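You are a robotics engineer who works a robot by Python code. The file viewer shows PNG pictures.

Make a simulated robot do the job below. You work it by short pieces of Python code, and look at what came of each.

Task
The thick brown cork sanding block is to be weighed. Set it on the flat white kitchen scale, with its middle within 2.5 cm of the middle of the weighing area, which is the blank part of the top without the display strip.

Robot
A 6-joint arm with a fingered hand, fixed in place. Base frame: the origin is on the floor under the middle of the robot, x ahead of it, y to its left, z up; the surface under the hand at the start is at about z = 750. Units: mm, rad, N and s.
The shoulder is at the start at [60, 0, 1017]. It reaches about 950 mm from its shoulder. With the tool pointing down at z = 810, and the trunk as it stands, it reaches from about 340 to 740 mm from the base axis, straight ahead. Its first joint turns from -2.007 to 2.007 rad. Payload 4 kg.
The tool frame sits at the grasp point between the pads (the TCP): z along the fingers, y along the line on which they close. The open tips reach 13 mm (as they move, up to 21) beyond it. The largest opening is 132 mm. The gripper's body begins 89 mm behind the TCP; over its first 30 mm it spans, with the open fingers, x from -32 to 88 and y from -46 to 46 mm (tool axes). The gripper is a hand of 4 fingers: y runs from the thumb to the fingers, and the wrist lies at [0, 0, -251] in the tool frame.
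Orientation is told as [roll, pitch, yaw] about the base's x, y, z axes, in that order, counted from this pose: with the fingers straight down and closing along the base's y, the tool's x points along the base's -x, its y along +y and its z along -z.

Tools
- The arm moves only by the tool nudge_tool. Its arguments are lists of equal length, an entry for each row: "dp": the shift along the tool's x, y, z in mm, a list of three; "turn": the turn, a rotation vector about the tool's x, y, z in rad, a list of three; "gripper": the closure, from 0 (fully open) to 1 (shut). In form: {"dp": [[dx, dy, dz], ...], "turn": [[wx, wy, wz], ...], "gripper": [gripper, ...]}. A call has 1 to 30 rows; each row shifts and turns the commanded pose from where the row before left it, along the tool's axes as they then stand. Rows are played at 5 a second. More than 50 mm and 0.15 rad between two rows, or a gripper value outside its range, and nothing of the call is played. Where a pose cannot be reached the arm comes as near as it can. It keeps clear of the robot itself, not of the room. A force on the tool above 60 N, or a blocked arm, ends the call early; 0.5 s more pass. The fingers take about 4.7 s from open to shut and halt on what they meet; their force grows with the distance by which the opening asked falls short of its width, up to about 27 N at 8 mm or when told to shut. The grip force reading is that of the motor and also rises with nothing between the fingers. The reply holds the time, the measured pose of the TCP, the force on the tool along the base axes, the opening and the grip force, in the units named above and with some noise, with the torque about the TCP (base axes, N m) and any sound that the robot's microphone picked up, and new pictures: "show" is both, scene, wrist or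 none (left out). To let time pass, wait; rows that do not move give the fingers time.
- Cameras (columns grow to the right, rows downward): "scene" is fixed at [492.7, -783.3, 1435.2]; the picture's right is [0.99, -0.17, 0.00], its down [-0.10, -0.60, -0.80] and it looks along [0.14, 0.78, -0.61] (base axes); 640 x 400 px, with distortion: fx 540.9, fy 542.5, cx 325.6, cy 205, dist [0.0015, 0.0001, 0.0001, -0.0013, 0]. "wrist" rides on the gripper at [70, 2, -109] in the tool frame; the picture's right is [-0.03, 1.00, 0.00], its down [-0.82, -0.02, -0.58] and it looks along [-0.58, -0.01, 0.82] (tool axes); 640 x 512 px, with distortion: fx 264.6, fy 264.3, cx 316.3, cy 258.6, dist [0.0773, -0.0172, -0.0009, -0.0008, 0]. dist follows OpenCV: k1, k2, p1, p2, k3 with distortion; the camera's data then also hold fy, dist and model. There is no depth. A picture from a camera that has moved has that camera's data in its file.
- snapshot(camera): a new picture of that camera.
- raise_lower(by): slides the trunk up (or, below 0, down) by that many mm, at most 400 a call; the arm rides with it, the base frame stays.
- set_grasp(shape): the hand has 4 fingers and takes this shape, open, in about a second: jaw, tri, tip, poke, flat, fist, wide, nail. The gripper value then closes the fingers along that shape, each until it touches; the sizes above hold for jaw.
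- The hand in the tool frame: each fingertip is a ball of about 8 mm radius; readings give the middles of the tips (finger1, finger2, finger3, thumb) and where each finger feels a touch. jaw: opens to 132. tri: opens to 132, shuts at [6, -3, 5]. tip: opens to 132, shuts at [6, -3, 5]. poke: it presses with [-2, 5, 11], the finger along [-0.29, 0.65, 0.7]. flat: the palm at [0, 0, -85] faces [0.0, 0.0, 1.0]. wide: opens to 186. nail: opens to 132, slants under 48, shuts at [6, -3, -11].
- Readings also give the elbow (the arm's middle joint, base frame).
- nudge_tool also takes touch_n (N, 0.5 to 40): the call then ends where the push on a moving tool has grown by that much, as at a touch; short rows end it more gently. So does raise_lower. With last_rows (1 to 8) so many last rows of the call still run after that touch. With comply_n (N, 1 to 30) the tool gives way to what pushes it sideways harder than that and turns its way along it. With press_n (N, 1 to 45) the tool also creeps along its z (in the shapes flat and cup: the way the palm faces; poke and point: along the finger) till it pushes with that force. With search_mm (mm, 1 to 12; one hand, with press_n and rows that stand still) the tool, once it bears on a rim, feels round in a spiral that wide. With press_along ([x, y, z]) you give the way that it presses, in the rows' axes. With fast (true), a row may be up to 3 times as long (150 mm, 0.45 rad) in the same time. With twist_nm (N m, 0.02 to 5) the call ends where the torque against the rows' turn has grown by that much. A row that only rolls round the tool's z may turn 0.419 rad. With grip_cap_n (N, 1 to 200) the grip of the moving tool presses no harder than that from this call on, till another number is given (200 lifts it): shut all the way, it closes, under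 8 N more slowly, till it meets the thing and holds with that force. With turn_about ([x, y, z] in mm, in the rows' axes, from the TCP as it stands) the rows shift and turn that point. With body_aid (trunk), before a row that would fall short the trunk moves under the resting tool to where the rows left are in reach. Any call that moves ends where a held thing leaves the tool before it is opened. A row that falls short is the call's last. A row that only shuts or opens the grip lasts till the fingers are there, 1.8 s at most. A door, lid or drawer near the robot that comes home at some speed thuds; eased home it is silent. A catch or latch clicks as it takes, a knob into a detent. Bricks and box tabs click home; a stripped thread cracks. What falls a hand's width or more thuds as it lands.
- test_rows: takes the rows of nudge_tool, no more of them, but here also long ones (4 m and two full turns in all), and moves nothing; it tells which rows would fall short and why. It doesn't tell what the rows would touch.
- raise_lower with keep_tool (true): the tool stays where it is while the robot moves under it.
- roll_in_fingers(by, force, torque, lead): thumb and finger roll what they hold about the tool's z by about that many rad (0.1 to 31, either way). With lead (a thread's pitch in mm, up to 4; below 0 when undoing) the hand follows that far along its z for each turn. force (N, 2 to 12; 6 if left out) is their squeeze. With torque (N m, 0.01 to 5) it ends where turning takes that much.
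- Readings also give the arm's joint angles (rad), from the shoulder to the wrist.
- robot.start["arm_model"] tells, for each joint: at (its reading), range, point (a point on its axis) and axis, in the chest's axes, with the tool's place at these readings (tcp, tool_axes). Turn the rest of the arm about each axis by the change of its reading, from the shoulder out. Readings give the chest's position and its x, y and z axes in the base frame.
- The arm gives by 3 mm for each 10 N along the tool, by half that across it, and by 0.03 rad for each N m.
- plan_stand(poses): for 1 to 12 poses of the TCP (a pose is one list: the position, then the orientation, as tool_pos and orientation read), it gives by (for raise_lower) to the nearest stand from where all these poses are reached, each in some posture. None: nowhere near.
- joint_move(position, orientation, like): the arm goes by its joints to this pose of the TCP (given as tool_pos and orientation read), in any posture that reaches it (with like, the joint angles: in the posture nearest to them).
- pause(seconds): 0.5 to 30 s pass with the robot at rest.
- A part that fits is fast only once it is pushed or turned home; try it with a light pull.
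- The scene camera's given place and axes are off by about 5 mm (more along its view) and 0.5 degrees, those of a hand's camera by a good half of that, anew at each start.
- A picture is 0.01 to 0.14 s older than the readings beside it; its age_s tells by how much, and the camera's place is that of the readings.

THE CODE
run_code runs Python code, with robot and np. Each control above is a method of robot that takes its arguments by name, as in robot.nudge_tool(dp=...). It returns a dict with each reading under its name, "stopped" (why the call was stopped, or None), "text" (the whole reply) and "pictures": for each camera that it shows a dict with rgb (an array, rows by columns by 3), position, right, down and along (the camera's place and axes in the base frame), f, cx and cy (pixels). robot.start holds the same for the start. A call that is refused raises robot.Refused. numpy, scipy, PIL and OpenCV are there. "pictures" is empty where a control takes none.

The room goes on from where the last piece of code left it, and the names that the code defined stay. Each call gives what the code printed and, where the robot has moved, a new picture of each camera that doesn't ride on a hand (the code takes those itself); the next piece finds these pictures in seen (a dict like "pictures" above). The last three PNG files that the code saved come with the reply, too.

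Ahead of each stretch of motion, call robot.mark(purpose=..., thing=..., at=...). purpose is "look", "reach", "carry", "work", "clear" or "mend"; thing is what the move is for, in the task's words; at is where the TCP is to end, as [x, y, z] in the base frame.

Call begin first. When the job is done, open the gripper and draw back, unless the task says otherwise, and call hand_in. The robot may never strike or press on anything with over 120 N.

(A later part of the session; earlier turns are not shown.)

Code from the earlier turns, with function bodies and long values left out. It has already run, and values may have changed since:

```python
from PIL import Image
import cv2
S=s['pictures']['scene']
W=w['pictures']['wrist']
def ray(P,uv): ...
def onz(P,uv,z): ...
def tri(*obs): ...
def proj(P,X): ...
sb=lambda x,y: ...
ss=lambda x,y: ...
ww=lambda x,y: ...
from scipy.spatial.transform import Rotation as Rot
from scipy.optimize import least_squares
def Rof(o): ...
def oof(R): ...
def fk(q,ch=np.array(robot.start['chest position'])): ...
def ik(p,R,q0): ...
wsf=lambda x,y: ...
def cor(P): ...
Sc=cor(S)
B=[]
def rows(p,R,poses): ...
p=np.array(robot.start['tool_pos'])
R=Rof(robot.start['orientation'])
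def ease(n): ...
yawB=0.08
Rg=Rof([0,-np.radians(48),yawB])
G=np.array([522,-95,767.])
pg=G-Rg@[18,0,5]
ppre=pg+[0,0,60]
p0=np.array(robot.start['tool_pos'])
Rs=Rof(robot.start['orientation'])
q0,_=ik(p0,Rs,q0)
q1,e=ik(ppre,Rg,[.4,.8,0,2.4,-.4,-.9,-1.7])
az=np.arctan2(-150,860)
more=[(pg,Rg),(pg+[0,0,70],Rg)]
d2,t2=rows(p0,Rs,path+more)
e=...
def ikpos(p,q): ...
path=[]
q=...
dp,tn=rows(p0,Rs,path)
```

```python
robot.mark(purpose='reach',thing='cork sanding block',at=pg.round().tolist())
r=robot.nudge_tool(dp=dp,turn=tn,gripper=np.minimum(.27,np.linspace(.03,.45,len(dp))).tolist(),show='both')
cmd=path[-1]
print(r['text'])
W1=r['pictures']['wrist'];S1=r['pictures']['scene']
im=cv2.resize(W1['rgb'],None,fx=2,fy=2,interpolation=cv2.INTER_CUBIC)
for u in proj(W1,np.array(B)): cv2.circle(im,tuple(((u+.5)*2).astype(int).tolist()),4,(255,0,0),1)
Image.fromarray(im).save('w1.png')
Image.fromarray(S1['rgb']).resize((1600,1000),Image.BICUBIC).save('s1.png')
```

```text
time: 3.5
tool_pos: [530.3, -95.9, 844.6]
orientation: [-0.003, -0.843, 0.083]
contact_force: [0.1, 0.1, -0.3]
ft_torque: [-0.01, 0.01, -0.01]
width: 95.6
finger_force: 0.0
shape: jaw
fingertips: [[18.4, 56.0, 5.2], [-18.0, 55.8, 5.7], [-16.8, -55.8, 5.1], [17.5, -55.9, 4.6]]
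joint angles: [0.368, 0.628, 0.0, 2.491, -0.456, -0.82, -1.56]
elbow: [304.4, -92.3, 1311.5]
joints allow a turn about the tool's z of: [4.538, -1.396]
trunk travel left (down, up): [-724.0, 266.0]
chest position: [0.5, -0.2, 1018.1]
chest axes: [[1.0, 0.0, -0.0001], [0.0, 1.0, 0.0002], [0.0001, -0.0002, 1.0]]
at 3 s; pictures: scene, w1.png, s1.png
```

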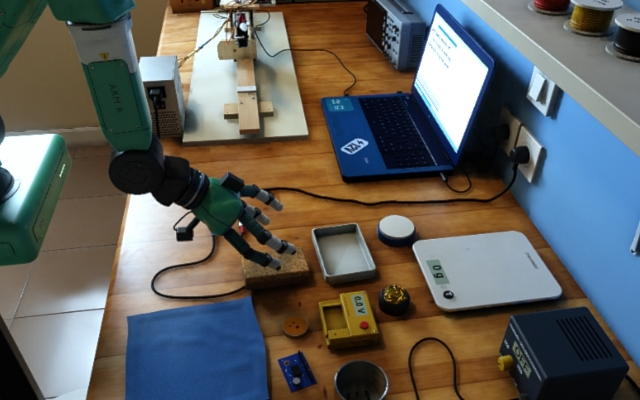

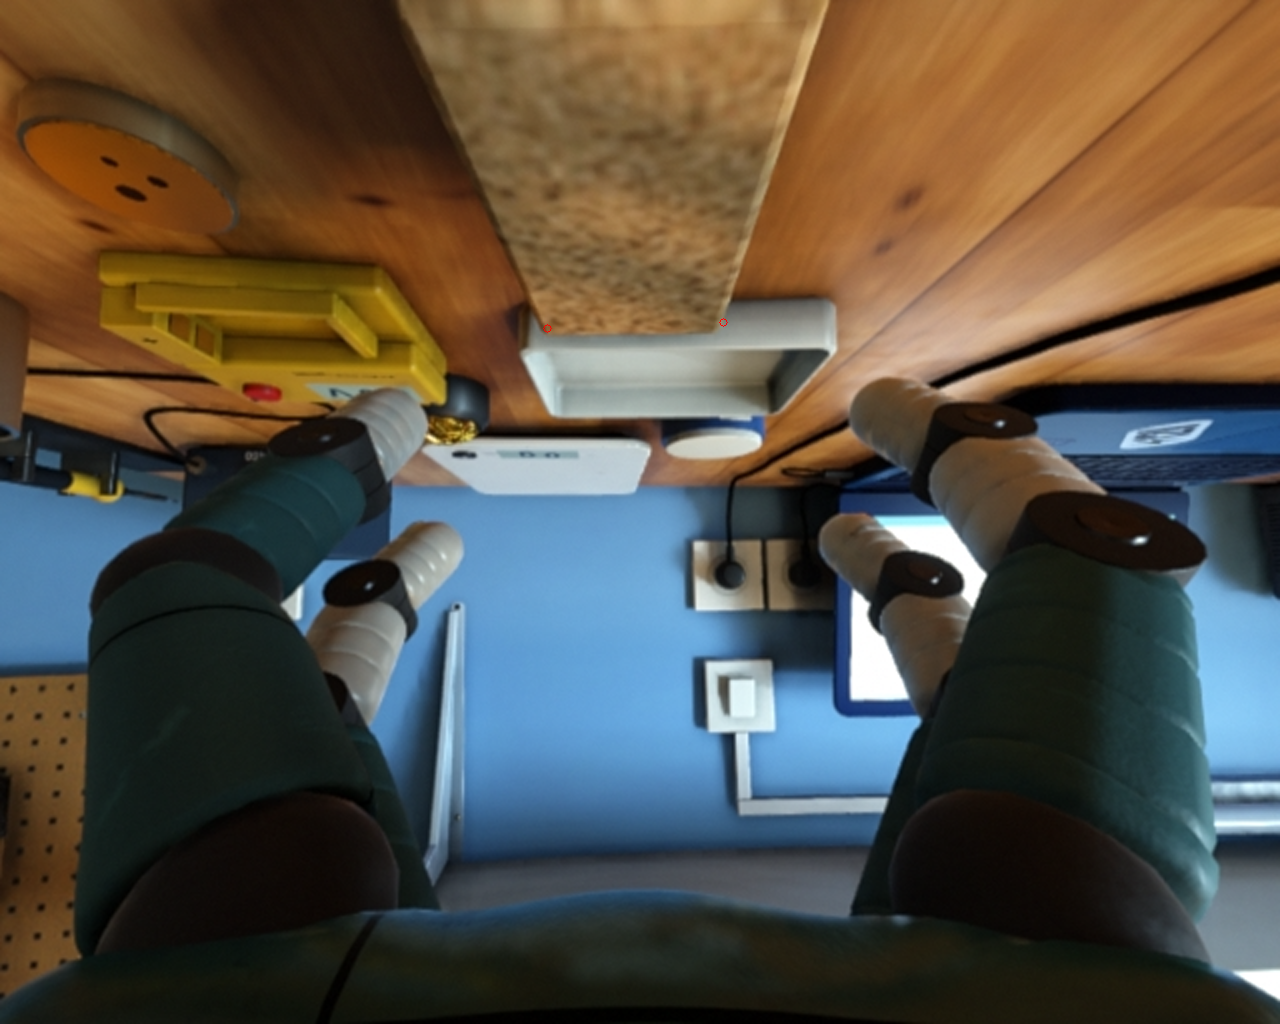

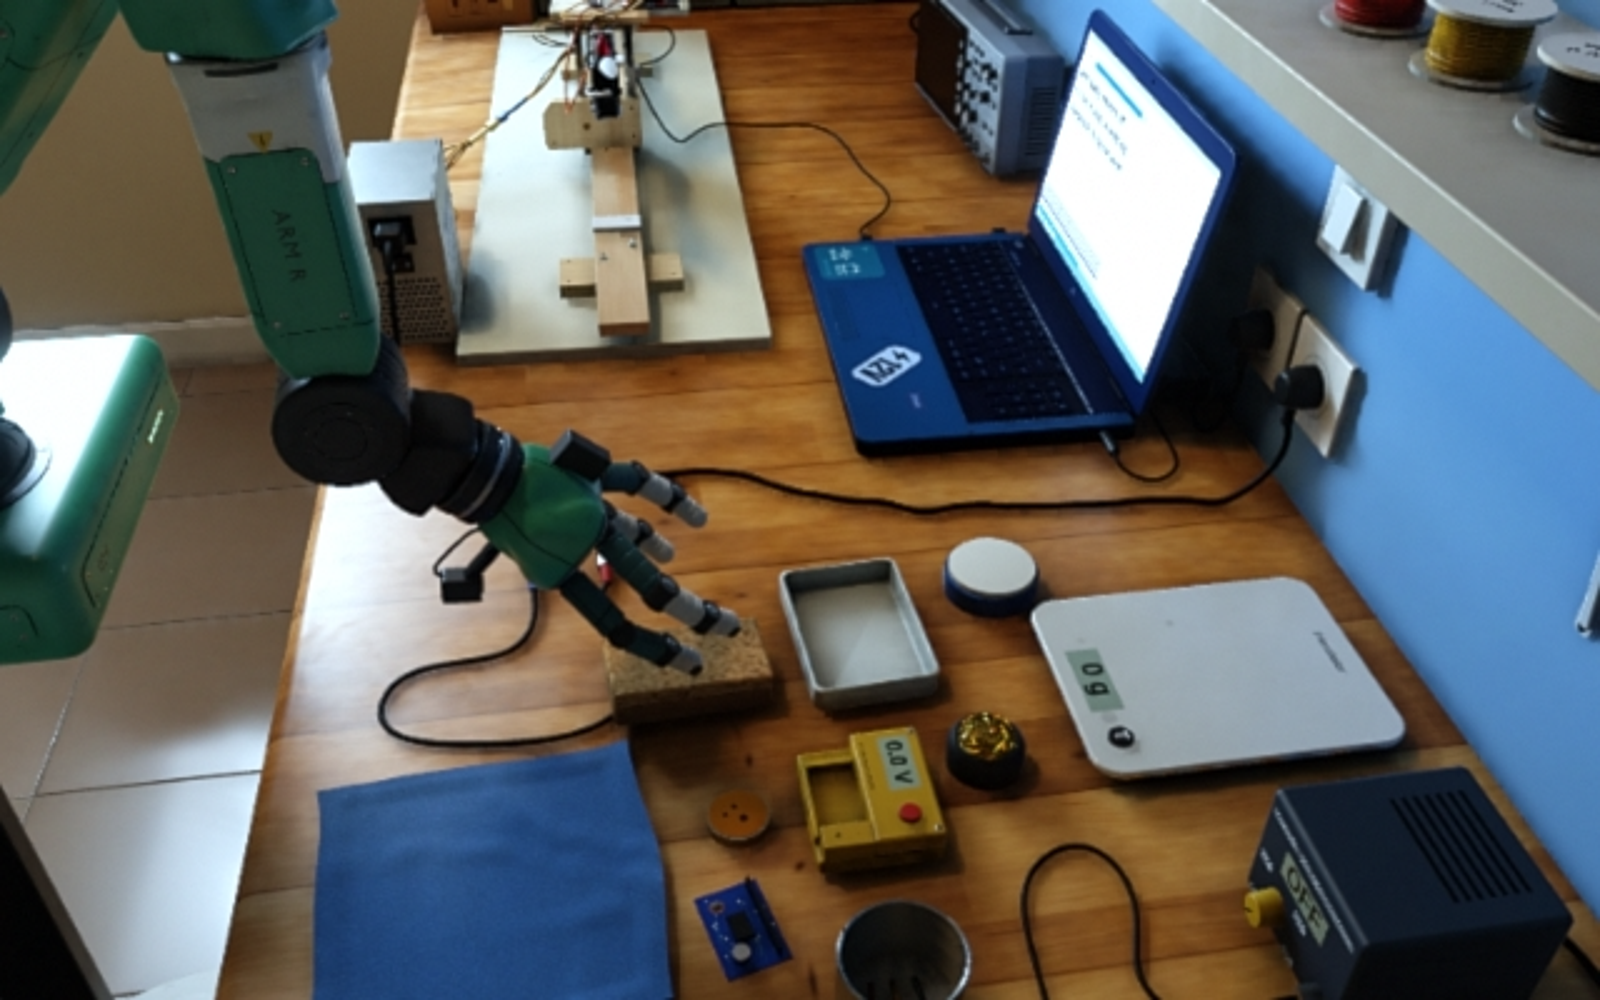

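```python
obs={'bl_fl':[sb(815,268),ww(673,323),ww(720,331)],'bl_fr':[sb(890,500),ww(579,335),ww(541,334)],
'k1':[sb(650,210),ww(752,268),ww(908,199)],'k2':[sb(765,182),ww(755,303),ww(884,246)],'k3':[sb(796,840),ww(506,287),ww(370,201)],
'btn':[ss(351,508),ww(509,583),ww(464,454.5)],'disp':[ss(287,372),ww(570,581.5),ww(538,454.5)],
'red':[(909.5/2.5-.5,812/2.5-.5),ww(404,433),ww(261,395)],
'plug':[(1285/2.5-.5,388/2.5-.5),ww(784,820),ww(730,576)],
'sock':[(1329/2.5-.5,457/2.5-.5),ww(736,779),ww(694,541)]}
for k,(a,b,c) in obs.items(): print(k,tri((W,b),(W1,c)),tri((Sc,a),(W,b),(W1,c)))
del obs['plug']
def adj(P,x):
    P=dict(P);A=np.stack([P['right'],P['down'],P['along']],1)
    P['position']=P['position']+A@x[:3];A=A@Rot.from_rotvec(x[3:6]).as_matrix()
    P['right'],P['down'],P['along']=A.T;return P
X0=np.array([tri((Sc,a),(W,b),(W1,c))[0] for a,b,c in obs.values()])
T0=p0+np.array(robot.start['fingertips'])@Rs.T
T1=np.array(r['tool_pos'])+np.array(r['fingertips'])@Rof(r['orientation']).T
tipobs=[(T0[3],(240+35.6-.5,90+79.7-.5)),(T0[2],(240+62.7-.5,90+77.5-.5)),(T0[1],(240+50.5-.5,90+25.8-.5)),
 (T1[3],(688/2.5-.5,661/2.5-.5)),(T1[2],(727/2.5-.5,624/2.5-.5)),(T1[1],(696/2.5-.5,515/2.5-.5)),(T1[0],(661/2.5-.5,550/2.5-.5))]
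def res(x):
    s_=adj(S,x[:6]);w0=adj(W,x[6:12]);w1=adj(W1,x[6:12]);X=x[12:].reshape(-1,3)
    o=[x[:3]/5,x[3:6]/.008,x[6:9]/3,x[9:12]/.005]
    for i,P in enumerate((s_,w0,w1)): o.append(((proj(P,X)-np.array([v[i] for v in obs.values()]))/.8).ravel())
    for Xt,u in tipobs:o.append((proj(s_,Xt)[0]-u)/1.2)
    return np.concatenate(o)
sol=least_squares(res,np.r_[np.zeros(12),X0.ravel()],loss='soft_l1',x_scale='jac');x=sol.x
print(x[:12],np.abs(sol.fun).max());print(dict(zip(obs,x[12:].reshape(-1,3).round(1).tolist())))
xs,xw=x[:6],x[6:12];Sa=adj(S,xs);Wa=adj(W,xw)
B=np.array([tri((Sa,sb(*a)),(Wa,ww(*b)))[0] for a,b in [((212,348),(660,99)),((815,268),(673,323)),((890,500),(579,335)),((258,588),(541,114))]]);print(B,B.mean(0))
zs=x[12:].reshape(-1,3)[5:7,2].mean()
print(zs,'W',[onz(Wa,wsf(*u),zs)[:2].round() for u in [(600,150),(680,918),(205,550),(1072,550),(605,308)]])
print(zs,'S',[onz(Sa,ss(*u),zs)[:2].round() for u in [(205,385),(912,300),(680,565),(470,150),(326,368)]])
```

```text
bl_fl (array([577.4, -60.3, 779.9]), [0.5, 0.5]) (array([577.3, -60.7, 779.1]), [1.3, 0.9, 0.9])
bl_fr (array([ 583.4, -121.6,  778.9]), [1.4, 1.4]) (array([ 582.3, -121.8,  779. ]), [1.4, 1.9, 1.2])
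k1 (array([553.2,  -7.6, 750.4]), [0.1, 0.1]) (array([552.5,  -8. , 750.4]), [1.2, 0.8, 0.5])
k2 (array([574.2,  -3.4, 751.3]), [0.1, 0.1]) (array([574.4,  -3.5, 750.3]), [1.0, 0.4, 0.8])
k3 (array([ 560. , -169.4,  750.8]), [0.9, 0.9]) (array([ 559. , -169.5,  750.6]), [1.7, 1.6, 0.8])
btn (array([ 805.4, -204.2,  768.8]), [0.3, 0.3]) (array([ 804.6, -204.9,  767.7]), [2.9, 1.7, 1.4])
disp (array([ 805.4, -149.1,  768.7]), [0.4, 0.4]) (array([ 805.2, -150.1,  767.1]), [3.2, 1.8, 1.7])
red (array([ 649.5, -251.8,  779.6]), [0.8, 0.8]) (array([ 648.7, -252.4,  778.7]), [2.5, 1.8, 1.2])
plug (array([1039. ,   52.7,  863.4]), [0.9, 0.9]) (array([1020.6,   47.2,  864.2]), [7.0, 7.4, 1.9])
sock (array([1044.5,   12.3,  820.1]), [0.1, 0.1]) (array([1048.7,   11.6,  816.8]), [4.8, 1.8, 3.3])
[ 1.92   0.278  0.881 -0.009  0.002 -0.009 -1.085 -1.267  1.013 -0.001 -0.007 -0.   ] 1.32403528064683
{'bl_fl': [577.0, -63.5, 779.4], 'bl_fr': [582.5, -124.7, 778.6], 'k1': [552.5, -11.3, 750.8], 'k2': [574.0, -7.0, 751.1], 'k3': [559.4, -172.0, 750.3], 'btn': [804.3, -207.8, 768.3], 'disp': [804.7, -153.1, 767.8], 'red': [649.0, -255.0, 778.6], 'sock': [1045.8, 7.2, 818.2]}
[[ 469.7  -71.7  782.7]
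 [ 577.3  -63.1  778.4]
 [ 582.6 -123.6  778.5]
 [ 474.3 -131.8  782.9]] [525.975 -97.55  780.625]
768.064006111023 W [array([ 779., -150.]), array([1001., -154.]), array([ 879., -238.]), array([884., -67.]), array([ 817., -153.])]
768.064006111023 S [array([ 779., -155.]), array([ 999., -154.]), array([ 886., -241.]), array([894., -69.]), array([ 816., -154.])]
at 3 s; pictures: none, as the robot has not moved
```

```python
G=np.array([524,-96,767.]);pg=G-Rg@[18,0,5]
robot.mark(purpose='reach',thing='cork sanding block',at=pg.round().tolist())
path=[(cmd[0]+(pg-cmd[0])*s_,Rg) for s_ in ease(7)]
dp,tn=rows(*cmd,path)
r=robot.nudge_tool(dp=dp,turn=tn,gripper=[.27,.27,.29,.32,.35,.38,.40],show='wrist');cmd=path[-1]
print(r['text'])
Image.fromarray(r['pictures']['wrist']['rgb']).save('w2.png')
if r['stopped'] is None and np.linalg.norm(r['contact_force'])<3:
    r=robot.nudge_tool(dp=[[0,0,0]],turn=[[0,0,0]],gripper=[.62],grip_cap_n=15,show='both')
    print(r['text'])
    W3=r['pictures']['wrist'];S3=r['pictures']['scene']
    Image.fromarray(W3['rgb']).resize((1280,1024),Image.BICUBIC).save('w3.png')
    Image.fromarray(S3['rgb']).crop((160,190,340,320)).resize((1260,910),Image.BICUBIC).save('s3.png')
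```

```text
time: 5.3
tool_pos: [531.2, -97.0, 783.9]
orientation: [-0.005, -0.843, 0.085]
contact_force: [0.1, -0.4, -0.3]
ft_torque: [0.03, 0.0, 0.04]
width: 78.4
finger_force: 0.1
shape: jaw
fingertips: [[18.3, 47.0, 5.2], [-18.2, 46.3, 4.9], [-18.4, -46.6, 5.2], [17.7, -46.8, 5.9]]
joint angles: [0.37, 0.827, 0.0, 2.459, -0.401, -0.974, -1.649]
elbow: [349.8, -114.0, 1256.7]
joints allow a turn about the tool's z of: [4.538, -1.222]
trunk travel left (down, up): [-724.0, 266.0]
chest position: [0.4, -0.1, 1018.1]
chest axes: [[1.0, 0.0, 0.0], [0.0, 1.0, 0.0], [0.0, 0.0, 1.0]]
time: 6.5
tool_pos: [531.1, -97.0, 783.7]
orientation: [-0.005, -0.843, 0.085]
contact_force: [0.2, 0.6, 0.8]
mean force: [-0.03, -0.07, 0.16]
ft_torque: [0.0, 0.01, 0.01]
width: 47.0
finger_force: 4.7
shape: jaw
fingertips: [[17.9, 36.6, 4.5], [-17.8, 13.2, 0.1], [-17.6, -13.0, -0.8], [17.6, -35.7, 5.2]]
touch: [[17.6, 31.8, 4.6], -, -, [17.6, -31.2, 4.9]]
joint angles: [0.37, 0.827, 0.0, 2.459, -0.401, -0.972, -1.649]
elbow: [349.8, -114.0, 1256.7]
joints allow a turn about the tool's z of: [4.538, -1.222]
trunk travel left (down, up): [-724.0, 266.0]
chest position: [0.4, -0.1, 1018.1]
chest axes: [[1.0, 0.0, 0.0], [0.0, 1.0, 0.0], [0.0, 0.0, 1.0]]
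at 6 s; pictures: scene, w2.png, w3.png, s3.png
```

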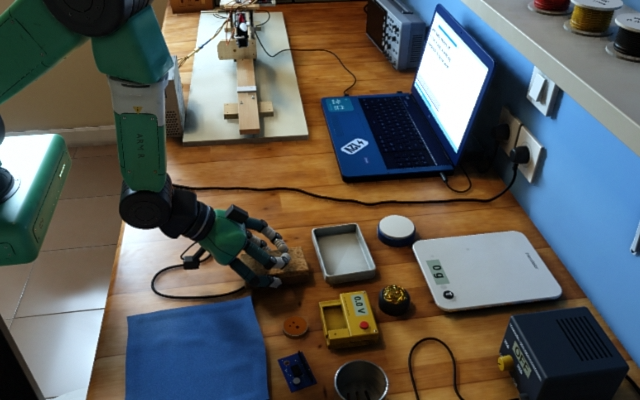

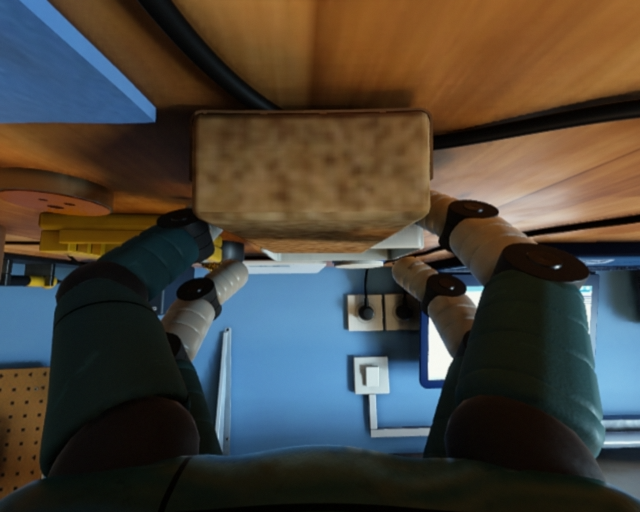

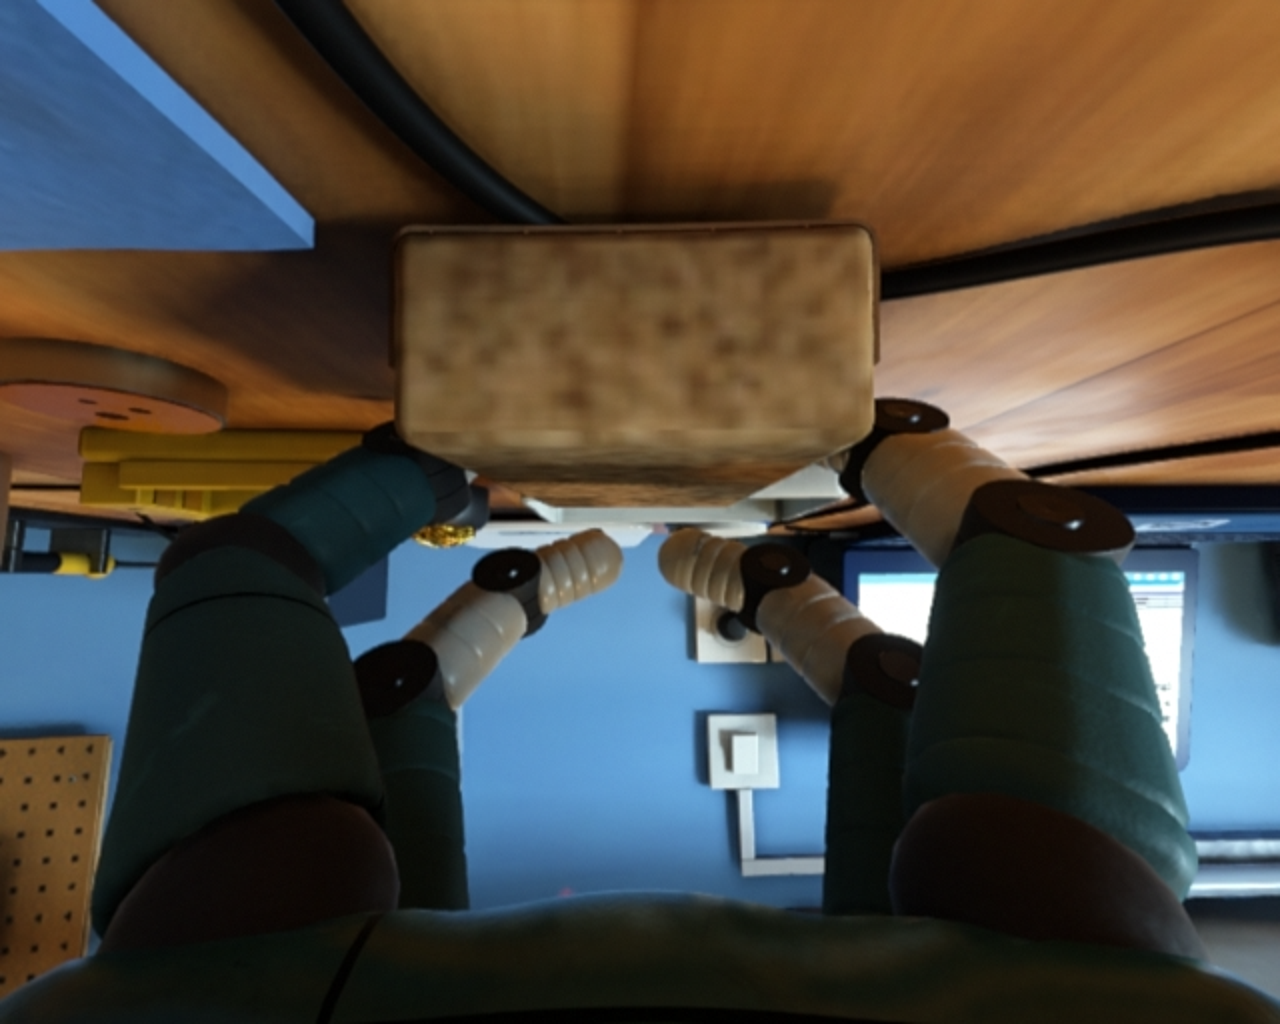

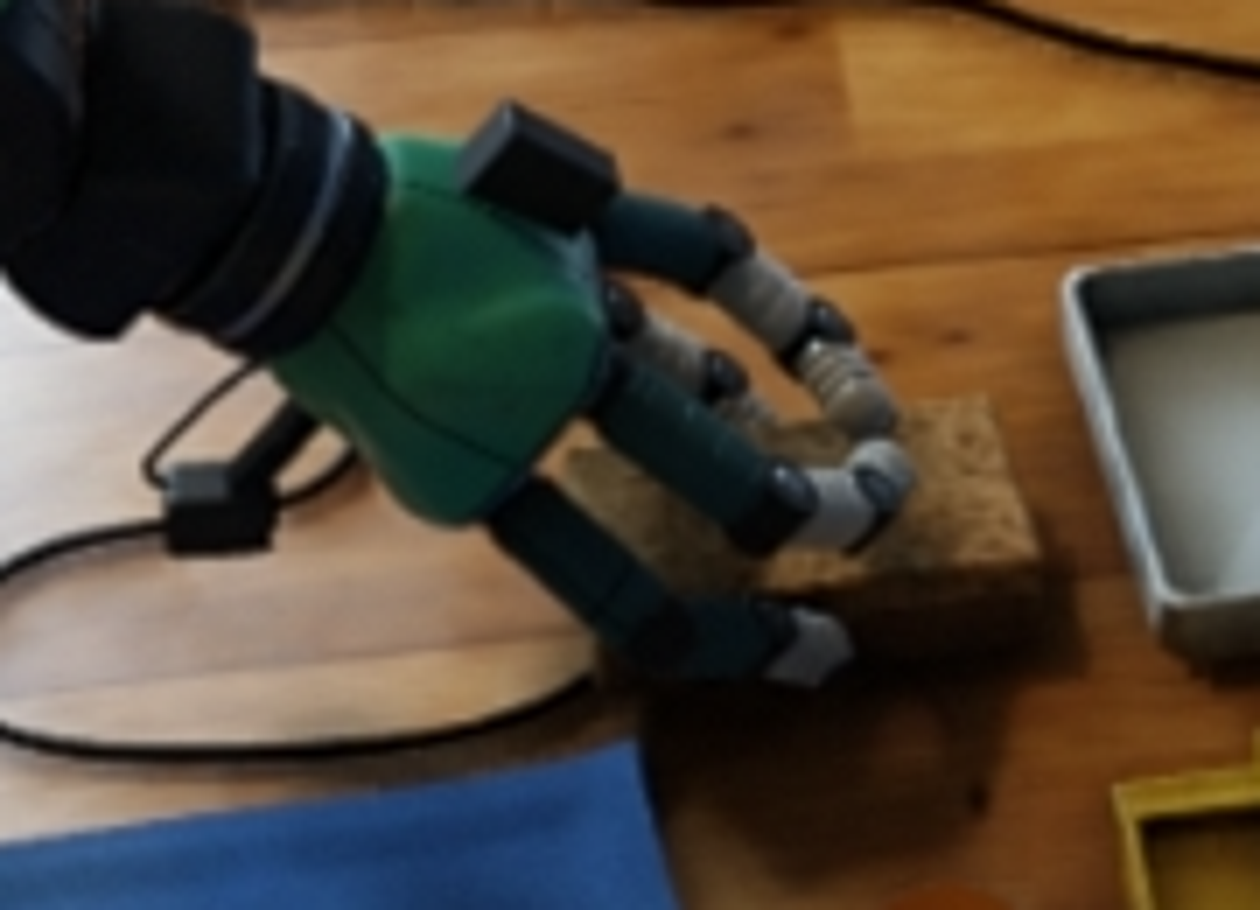

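```python
r=robot.nudge_tool(dp=[[0,0,0]],turn=[[0,0,0]],gripper=[.72],grip_cap_n=15)
print(r['finger_force'],r['width'],r['fingertips'],r.get('touch'))
pl=pg+[10,0,65]
robot.mark(purpose='carry',thing='cork sanding block',at=[916,-153,798])
path=[(pg+np.array([10*s_**3,0,65*s_]),Rg) for s_ in ease(7)]
dp,tn=rows(*cmd,path)
r=robot.nudge_tool(dp=dp,turn=tn,gripper=[.72]*len(dp),show='both');cmd=path[-1]
print(r['text'])
W4=r['pictures']['wrist'];S4=r['pictures']['scene']
Image.fromarray(W4['rgb']).resize((1280,1024),Image.BICUBIC).save('w4.png')
Image.fromarray(S4['rgb']).crop((160,170,340,300)).resize((1260,910),Image.BICUBIC).save('s4.png')
```

```text
15.1 44.7 [[17.9, 36.6, 4.5], [-17.7, 9.7, -1.6], [-18.0, -8.6, -0.3], [18.0, -34.5, 4.8]] [[18.0, 31.7, 4.8], None, None, [18.2, -30.5, 5.1]]
time: 9.0
tool_pos: [541.9, -94.7, 849.3]
orientation: [-0.005, -0.843, 0.085]
contact_force: [0.6, 0.1, -0.3]
ft_torque: [0.02, 0.0, 0.0]
width: 44.7
finger_force: 15.2
shape: jaw
fingertips: [[17.9, 36.6, 4.5], [-17.7, 9.7, -1.6], [-18.0, -8.6, -0.3], [18.0, -34.5, 4.8]]
touch: [[18.6, 31.8, 5.4], -, -, [18.5, -29.4, 4.3]]
joint angles: [0.356, 0.616, 0.0, 2.452, -0.464, -0.775, -1.531]
elbow: [301.0, -86.8, 1311.6]
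joints allow a turn about the tool's z of: [4.538, -1.396]
trunk travel left (down, up): [-724.0, 266.0]
chest position: [0.3, -0.1, 1018.1]
chest axes: [[1.0, 0.0, 0.0001], [0.0, 1.0, 0.0], [-0.0001, 0.0, 1.0]]
at 9 s; pictures: scene, w4.png, s4.png
```

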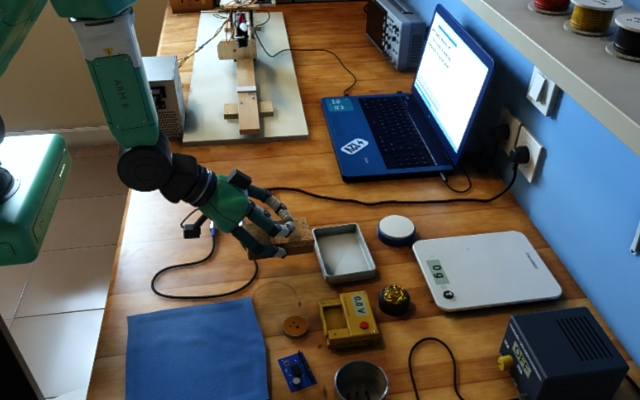

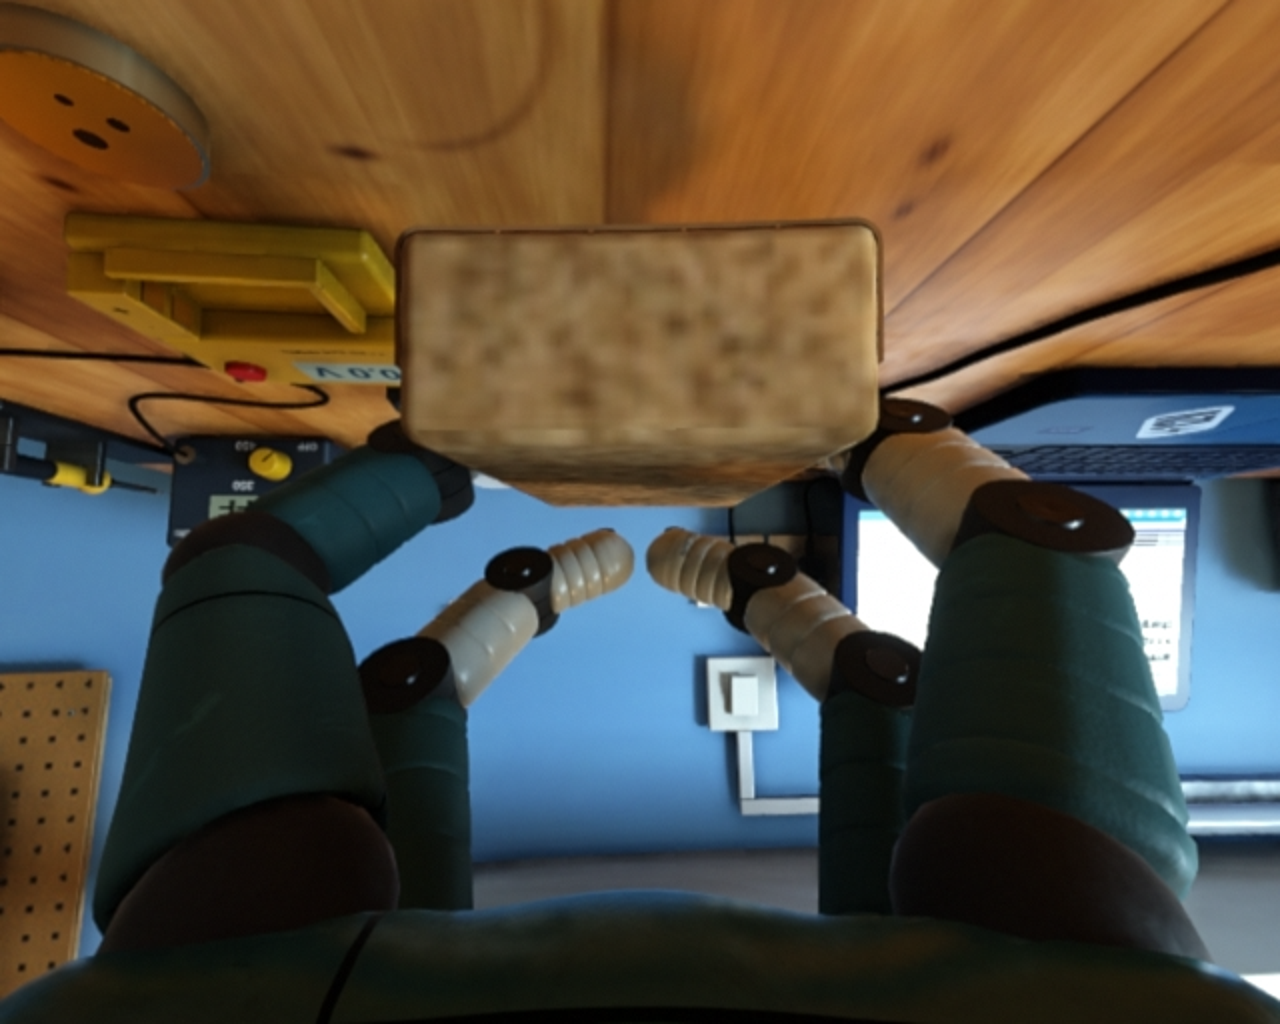

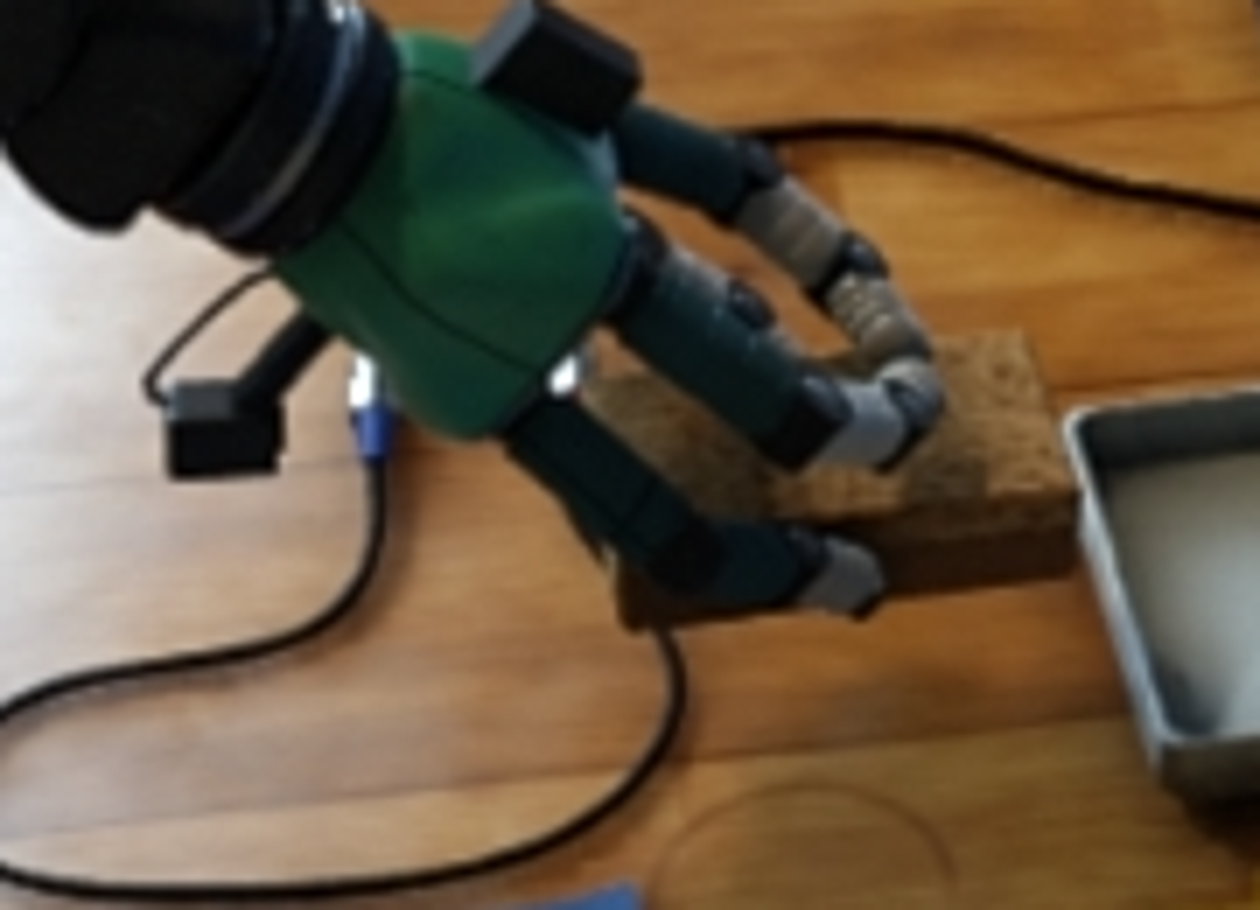

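```python
pt=np.array([917,-154,799.]);az=np.arctan2(pt[1],pt[0]-60);thp=np.radians(50.4)
Rp=Rof([0,-thp,az])
sm=lambda t:(lambda u:u*u*(3-2*u))(np.clip(t,0,1))
N=22;path=[]
for t in np.arange(1,N+1)/N:
    s_=sm(t/.92)
    P_=pl+(pt-pl)*s_;P_[2]=pl[2]+8*sm(t/.3)+(pt[2]+9-pl[2]-8)*sm((t-.6)/.4)
    path.append((P_,Rof([0,-np.radians(48+2.4*s_),yawB+(az-yawB)*sm(s_/.78)])))
dp,tn=rows(*cmd,path)
q=np.array(r['joint angles']);mx=0
for a,A in path:
    qn,e=ik(a,A,q);mx=max(mx,np.abs(qn-q).max());q=qn;print(a.round(),q,round(e,2))
tt=robot.test_rows(dp=dp,turn=tn,gripper=[.72]*N)['text'];print(tt,mx)
```

```text
[545. -96. 849.] [ 0.355  0.62   0.     2.441 -0.469 -0.766 -1.522] 0.0
[553. -97. 850.] [ 0.35   0.622  0.     2.417 -0.474 -0.746 -1.508] 0.0
[565. -99. 852.] [ 0.342  0.626  0.     2.377 -0.478 -0.716 -1.486] 0.0
[ 580. -101.  854.] [ 0.33   0.635  0.     2.326 -0.479 -0.678 -1.459] 0.0
[ 600. -104.  856.] [ 0.314  0.648  0.     2.264 -0.472 -0.634 -1.432] 0.0
[ 622. -108.  857.] [ 0.296  0.668  0.     2.192 -0.455 -0.586 -1.407] 0.0
[ 646. -112.  857.] [ 0.276  0.694  0.     2.111 -0.425 -0.533 -1.389] 0.0
[ 672. -116.  857.] [ 0.256  0.725  0.     2.022 -0.383 -0.475 -1.379] 0.0
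[ 699. -120.  857.] [ 0.236  0.761  0.     1.924 -0.332 -0.412 -1.379] 0.0
[ 726. -124.  857.] [ 0.218  0.801  0.     1.818 -0.272 -0.344 -1.393] 0.0
[ 754. -128.  857.] [ 0.203  0.846  0.     1.704 -0.206 -0.274 -1.42 ] 0.0
[ 781. -133.  857.] [ 0.191  0.894  0.     1.583 -0.138 -0.201 -1.459] 0.0
[ 807. -137.  857.] [ 0.184  0.946  0.     1.457 -0.076 -0.129 -1.504] 0.0
[ 832. -141.  856.] [ 0.181  1.002  0.     1.327 -0.044 -0.057 -1.529] 0.0
[ 855. -144.  851.] [ 0.18   1.064  0.     1.194  0.161  0.011 -1.733] 0.0
[ 875. -147.  845.] [ 0.179  1.131  0.     1.061  0.015  0.075 -1.587] 0.0
[ 891. -150.  837.] [ 0.179  1.198  0.     0.931  0.005  0.136 -1.576] 0.0
[ 904. -152.  829.] [ 0.178  1.262  0.     0.81   0.002  0.191 -1.573] 0.0
[ 913. -153.  821.] [ 0.178  1.316  0.     0.711  0.     0.235 -1.571] 0.0
[ 917. -154.  814.] [ 0.178  1.349  0.     0.657 -0.     0.256 -1.571] 0.0
[ 917. -154.  810.] [ 0.178  1.359  0.     0.65  -0.     0.253 -1.571] 0.0
[ 917. -154.  808.] [ 0.178  1.362  0.     0.649 -0.     0.251 -1.571] 0.0
every row is in reach
fingertips at the last pose, as now bent (base frame): [[916.0, -116.0, 792.0], [929.0, -147.0, 824.0], [926.0, -165.0, 824.0], [903.0, -187.0, 792.0]] 0.20528154802221057
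at 9 s; pictures: scene
```

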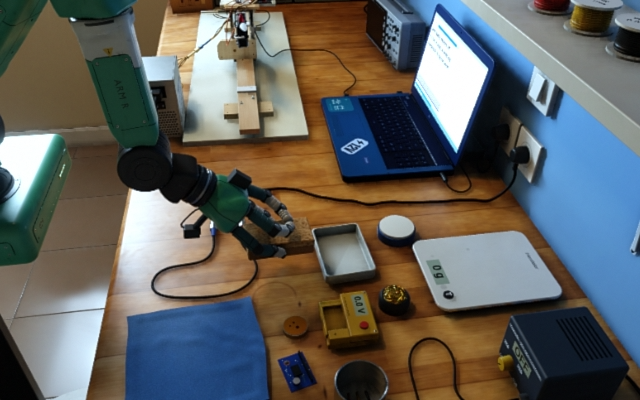

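```python
robot.mark(purpose='carry',thing='cork sanding block',at=pt.tolist())
r=robot.nudge_tool(dp=dp,turn=tn,gripper=[.72]*N,show='both');cmd=path[-1]
print(r['text'])
W5=r['pictures']['wrist'];S5=r['pictures']['scene']
Image.fromarray(W5['rgb']).resize((1280,1024),Image.BICUBIC).save('w5.png')
Image.fromarray(S5['rgb']).crop((380,180,580,330)).resize((1200,900),Image.BICUBIC).save('s5.png')
```

```text
time: 13.8
tool_pos: [916.7, -154.8, 808.6]
orientation: [0.0, -0.885, -0.178]
contact_force: [0.5, -0.4, 0.3]
ft_torque: [0.02, 0.04, 0.01]
width: 44.7
finger_force: 14.9
shape: jaw
fingertips: [[17.9, 36.6, 4.5], [-17.7, 9.7, -1.6], [-18.0, -8.6, -0.3], [18.0, -34.5, 4.8]]
touch: [[18.5, 31.9, 4.9], -, -, [18.2, -29.7, 5.3]]
joint angles: [0.178, 1.354, 0.0, 0.661, -0.002, 0.241, -1.567]
elbow: [440.4, -70.0, 1062.0]
joints allow a turn about the tool's z of: [4.538, -1.396]
trunk travel left (down, up): [-724.0, 266.0]
chest position: [0.4, -0.1, 1018.1]
chest axes: [[1.0, 0.0, 0.0], [0.0, 1.0, 0.0], [0.0, 0.0, 1.0]]
at 14 s; pictures: scene, w5.png, s5.png
```

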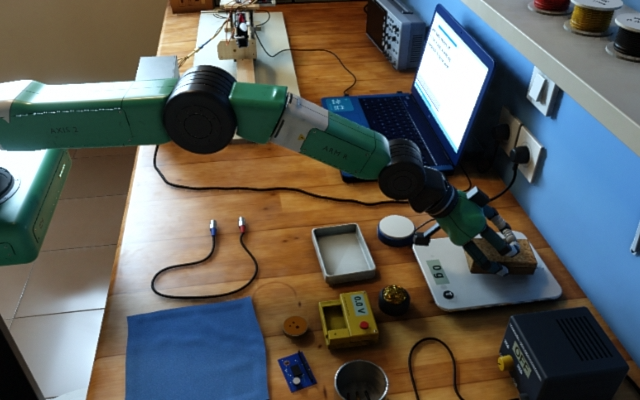

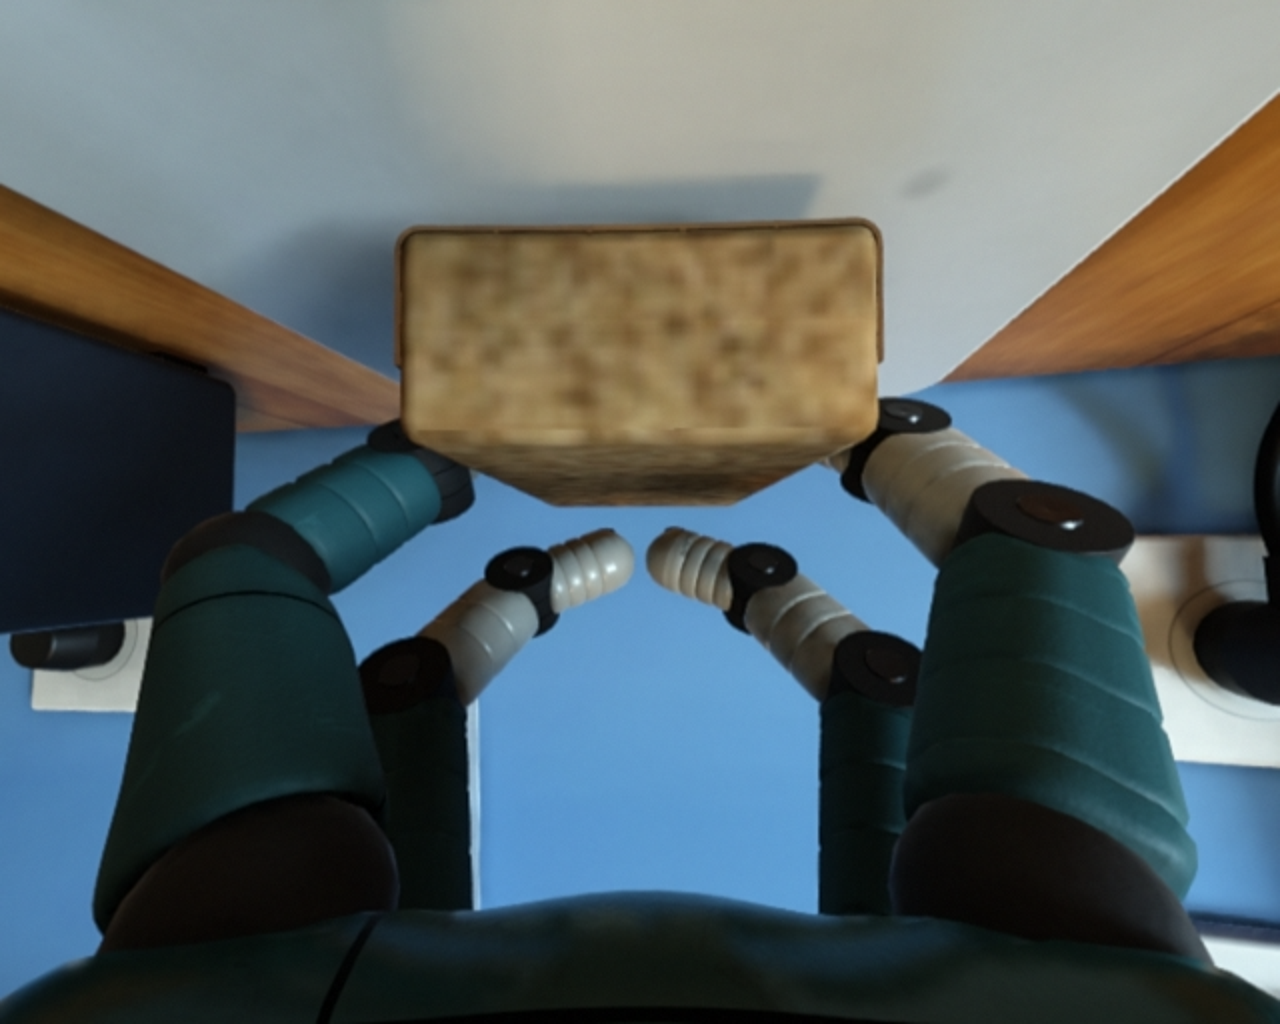

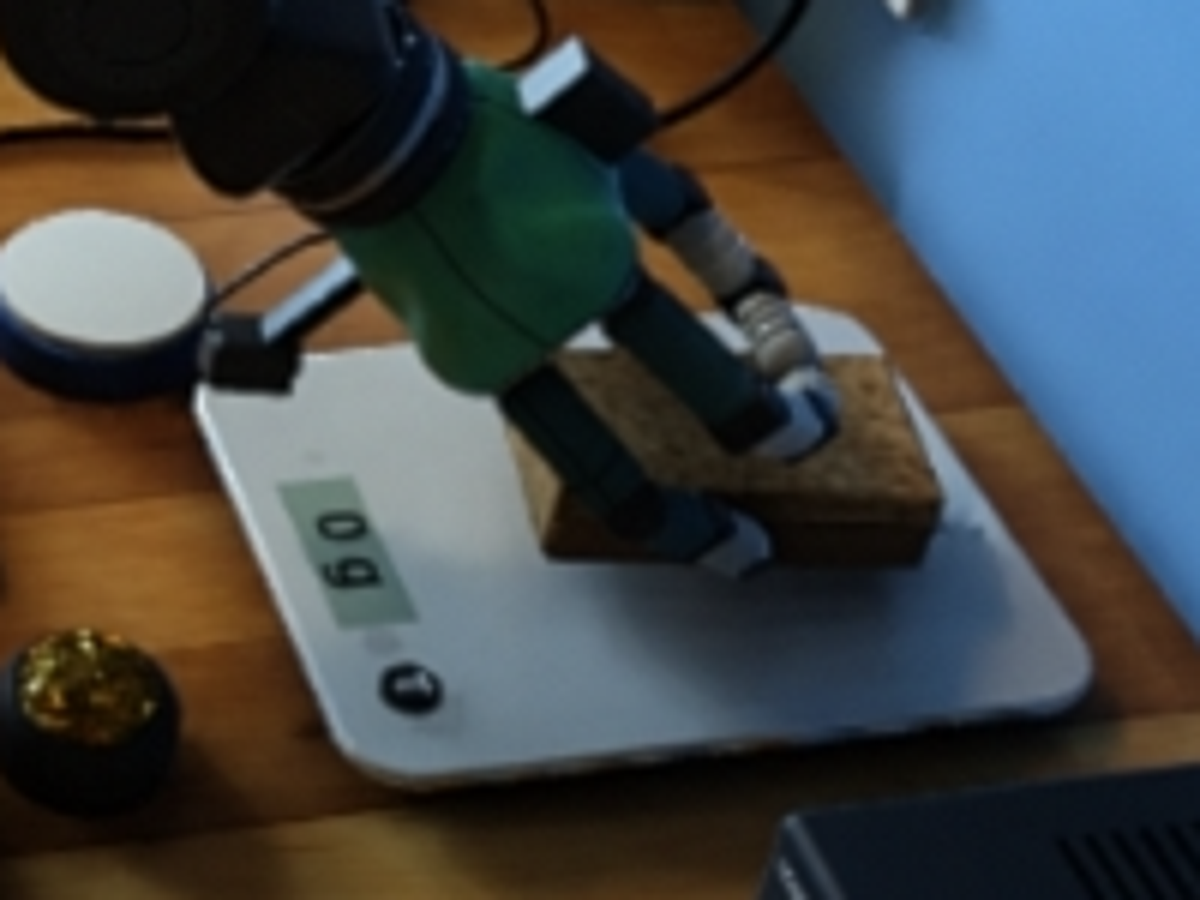

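```python
W5a=adj(W5,xw)
print('spot',tri((Sa,ss(467,236)),(Wa,ww(625,636)),(W5a,ww(925,183))))
print('edges',[onz(W5a,ww(*u),768).round() for u in [(0,185),(300,335),(1280,92),(1000,343)]])
path=[(cmd[0]+[0,0,-2*k],Rp) for k in range(1,9)]
dp,tn=rows(*cmd,path)
r=robot.nudge_tool(dp=dp,turn=tn,gripper=[.72]*len(dp),touch_n=2,show='both')
print(r['text'])
W6=r['pictures']['wrist'];S6=r['pictures']['scene']
Image.fromarray(W6['rgb']).save('w6.png')
Image.fromarray(S6['rgb']).crop((380,180,580,330)).resize((1200,900),Image.BICUBIC).save('s6.png')
```

```text
spot (array([ 878.1, -104.6,  767.6]), [1.0, 1.2, 2.0])
edges [array([ 851., -234.,  768.]), array([ 902., -234.,  768.]), array([873., -66., 768.]), array([952., -62., 768.])]
time: 15.9
tool_pos: [916.2, -154.4, 799.2]
orientation: [-0.001, -0.884, -0.177]
contact_force: [0.1, 0.5, 1.2]
ft_torque: [-0.04, -0.02, 0.01]
width: 44.7
finger_force: 14.8
shape: jaw
fingertips: [[17.9, 36.6, 4.5], [-17.7, 9.7, -1.6], [-18.0, -8.6, -0.3], [18.0, -34.5, 4.8]]
touch: [[18.0, 32.2, 5.2], -, -, [17.6, -30.3, 4.8]]
joint angles: [0.178, 1.377, 0.0, 0.646, -0.005, 0.234, -1.566]
elbow: [444.0, -68.4, 1054.8]
joints allow a turn about the tool's z of: [4.538, -1.396]
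trunk travel left (down, up): [-724.0, 266.0]
chest position: [0.3, -0.1, 1018.0]
chest axes: [[1.0, 0.0, 0.0001], [0.0, 1.0, 0.0], [-0.0001, 0.0, 1.0]]
stopped in row 8: the force on the tool changed by as much as was asked; the commanded pose now lies on the row's line, as far along as the tool got
at 16 s; pictures: scene, w6.png, s6.png
```

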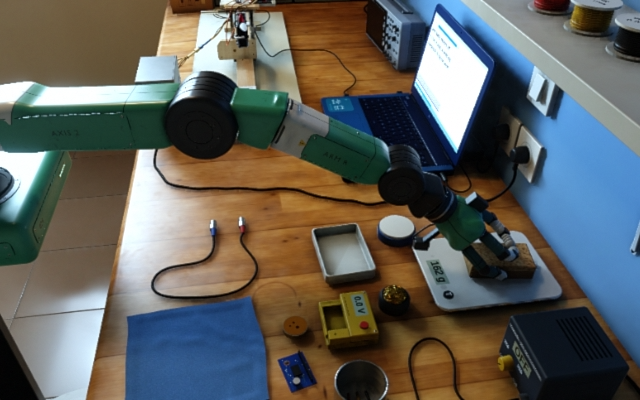

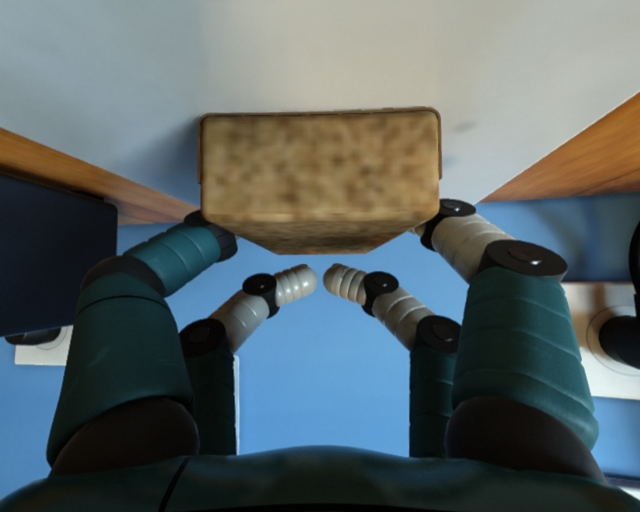

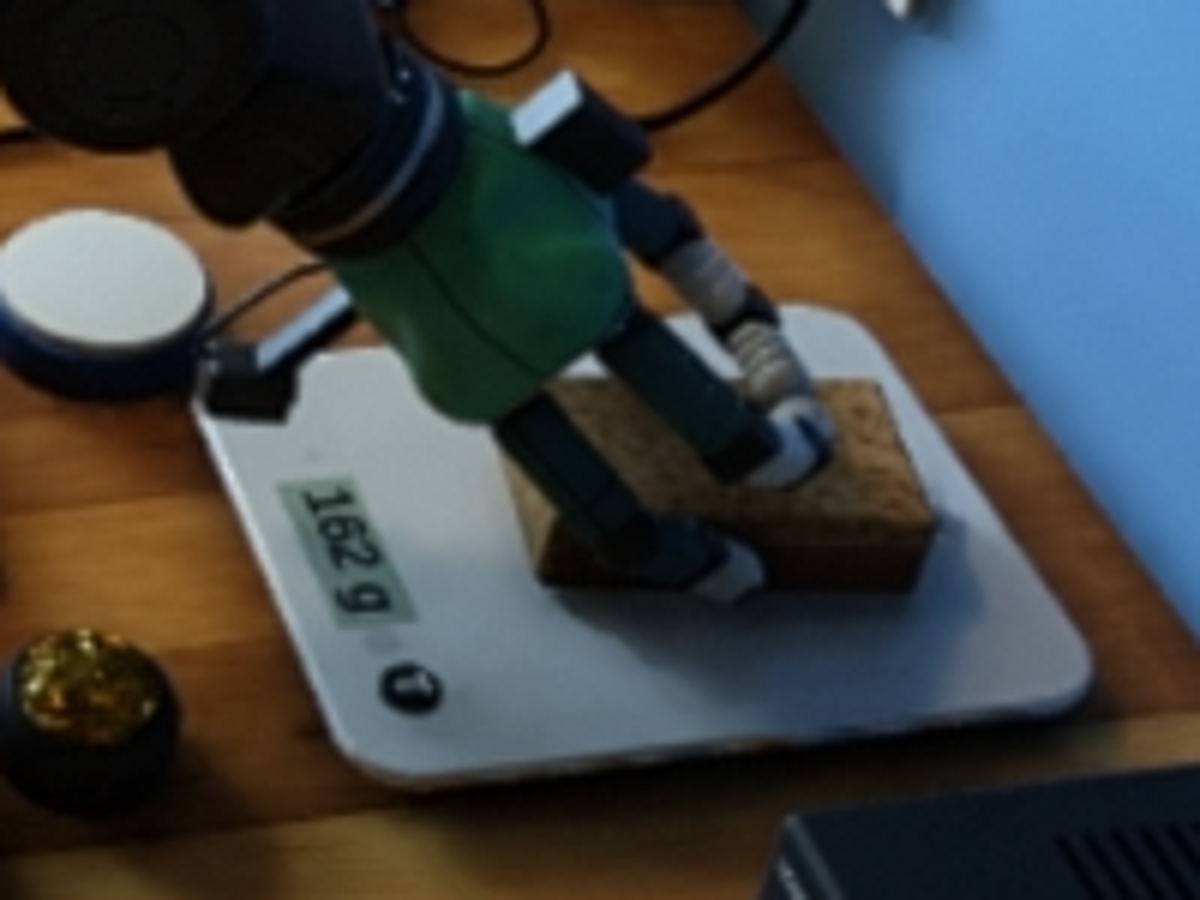

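```python
s6=lambda x,y:(380+x/6-.5,180+y/6-.5)
a=onz(Sa,s6(541,584),768);b=onz(Sa,s6(912,591),768);u=(b-a)/np.linalg.norm(b-a)
c=(a+b)/2+30.5*np.array([-u[1],u[0],0]);print(a,b,c)
if np.linalg.norm(c[:2]-[912,-154])<12:
    cmd=(np.array([pt[0],pt[1],r['tool_pos'][2]]),Rp)
    h=np.array([np.cos(az),np.sin(az),0]);pe=cmd[0]-130*h+[0,0,130]
    robot.mark(purpose='clear',thing='cork sanding block',at=pe.round().tolist())
    r=robot.nudge_tool(dp=[[0,0,0]],turn=[[0,0,0]],gripper=[.3])
    print(r['width'],r['fingertips'],r.get('touch'),r['stopped'])
    path=[(cmd[0]-130*h*(.4*s_+.6*s_**2)+[0,0,130*s_],Rp) for s_ in ease(11)]
    dp,tn=rows(*cmd,path);g=np.linspace(.27,0,11).tolist()
    tt=robot.test_rows(dp=dp,turn=tn,gripper=g)['text'];print(tt)
    if r['fingertips'][0][1]>44 and r['fingertips'][3][1]<-44 and tt.startswith('every'):
        r=robot.nudge_tool(dp=dp,turn=tn,gripper=g,show='both');print(r['text'])
        W7=r['pictures']['wrist'];S7=r['pictures']['scene']
        Image.fromarray(W7['rgb']).resize((1280,1024),Image.BICUBIC).save('w7.png')
        Image.fromarray(S7['rgb']).crop((380,180,580,330)).resize((1200,900),Image.BICUBIC).save('s7.png')
```

```text
[ 855.434 -174.727  768.   ] [ 959.957 -194.356  768.   ] [ 913.325 -154.565  768.   ]
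92.1 [[17.8, 54.2, 6.2], [-17.6, 54.1, 4.8], [-17.9, -54.9, 5.2], [18.0, -53.8, 4.6]] None None
every row is in reach
fingertips at the last pose, as now bent (base frame): [[791.0, -77.0, 911.0], [813.0, -81.0, 939.0], [794.0, -187.0, 939.0], [772.0, -183.0, 911.0]]
time: 20.2
tool_pos: [789.1, -131.4, 927.9]
orientation: [-0.001, -0.884, -0.181]
contact_force: [0.1, -0.2, 0.2]
ft_torque: [0.02, -0.02, 0.0]
width: 131.6
finger_force: 0.0
shape: jaw
fingertips: [[18.2, 73.7, 5.7], [-17.4, 73.6, 5.1], [-17.7, -74.0, 5.3], [18.8, -73.6, 5.4]]
joint angles: [0.178, 0.787, 0.0, 1.541, -0.003, -0.072, -1.567]
elbow: [357.1, -53.9, 1266.5]
joints allow a turn about the tool's z of: [4.712, -1.571]
trunk travel left (down, up): [-724.0, 266.0]
chest position: [0.4, -0.1, 1018.1]
chest axes: [[1.0, 0.0, 0.0], [0.0, 1.0, 0.0], [0.0, 0.0, 1.0]]
at 20 s; pictures: scene, w7.png, s7.png
```

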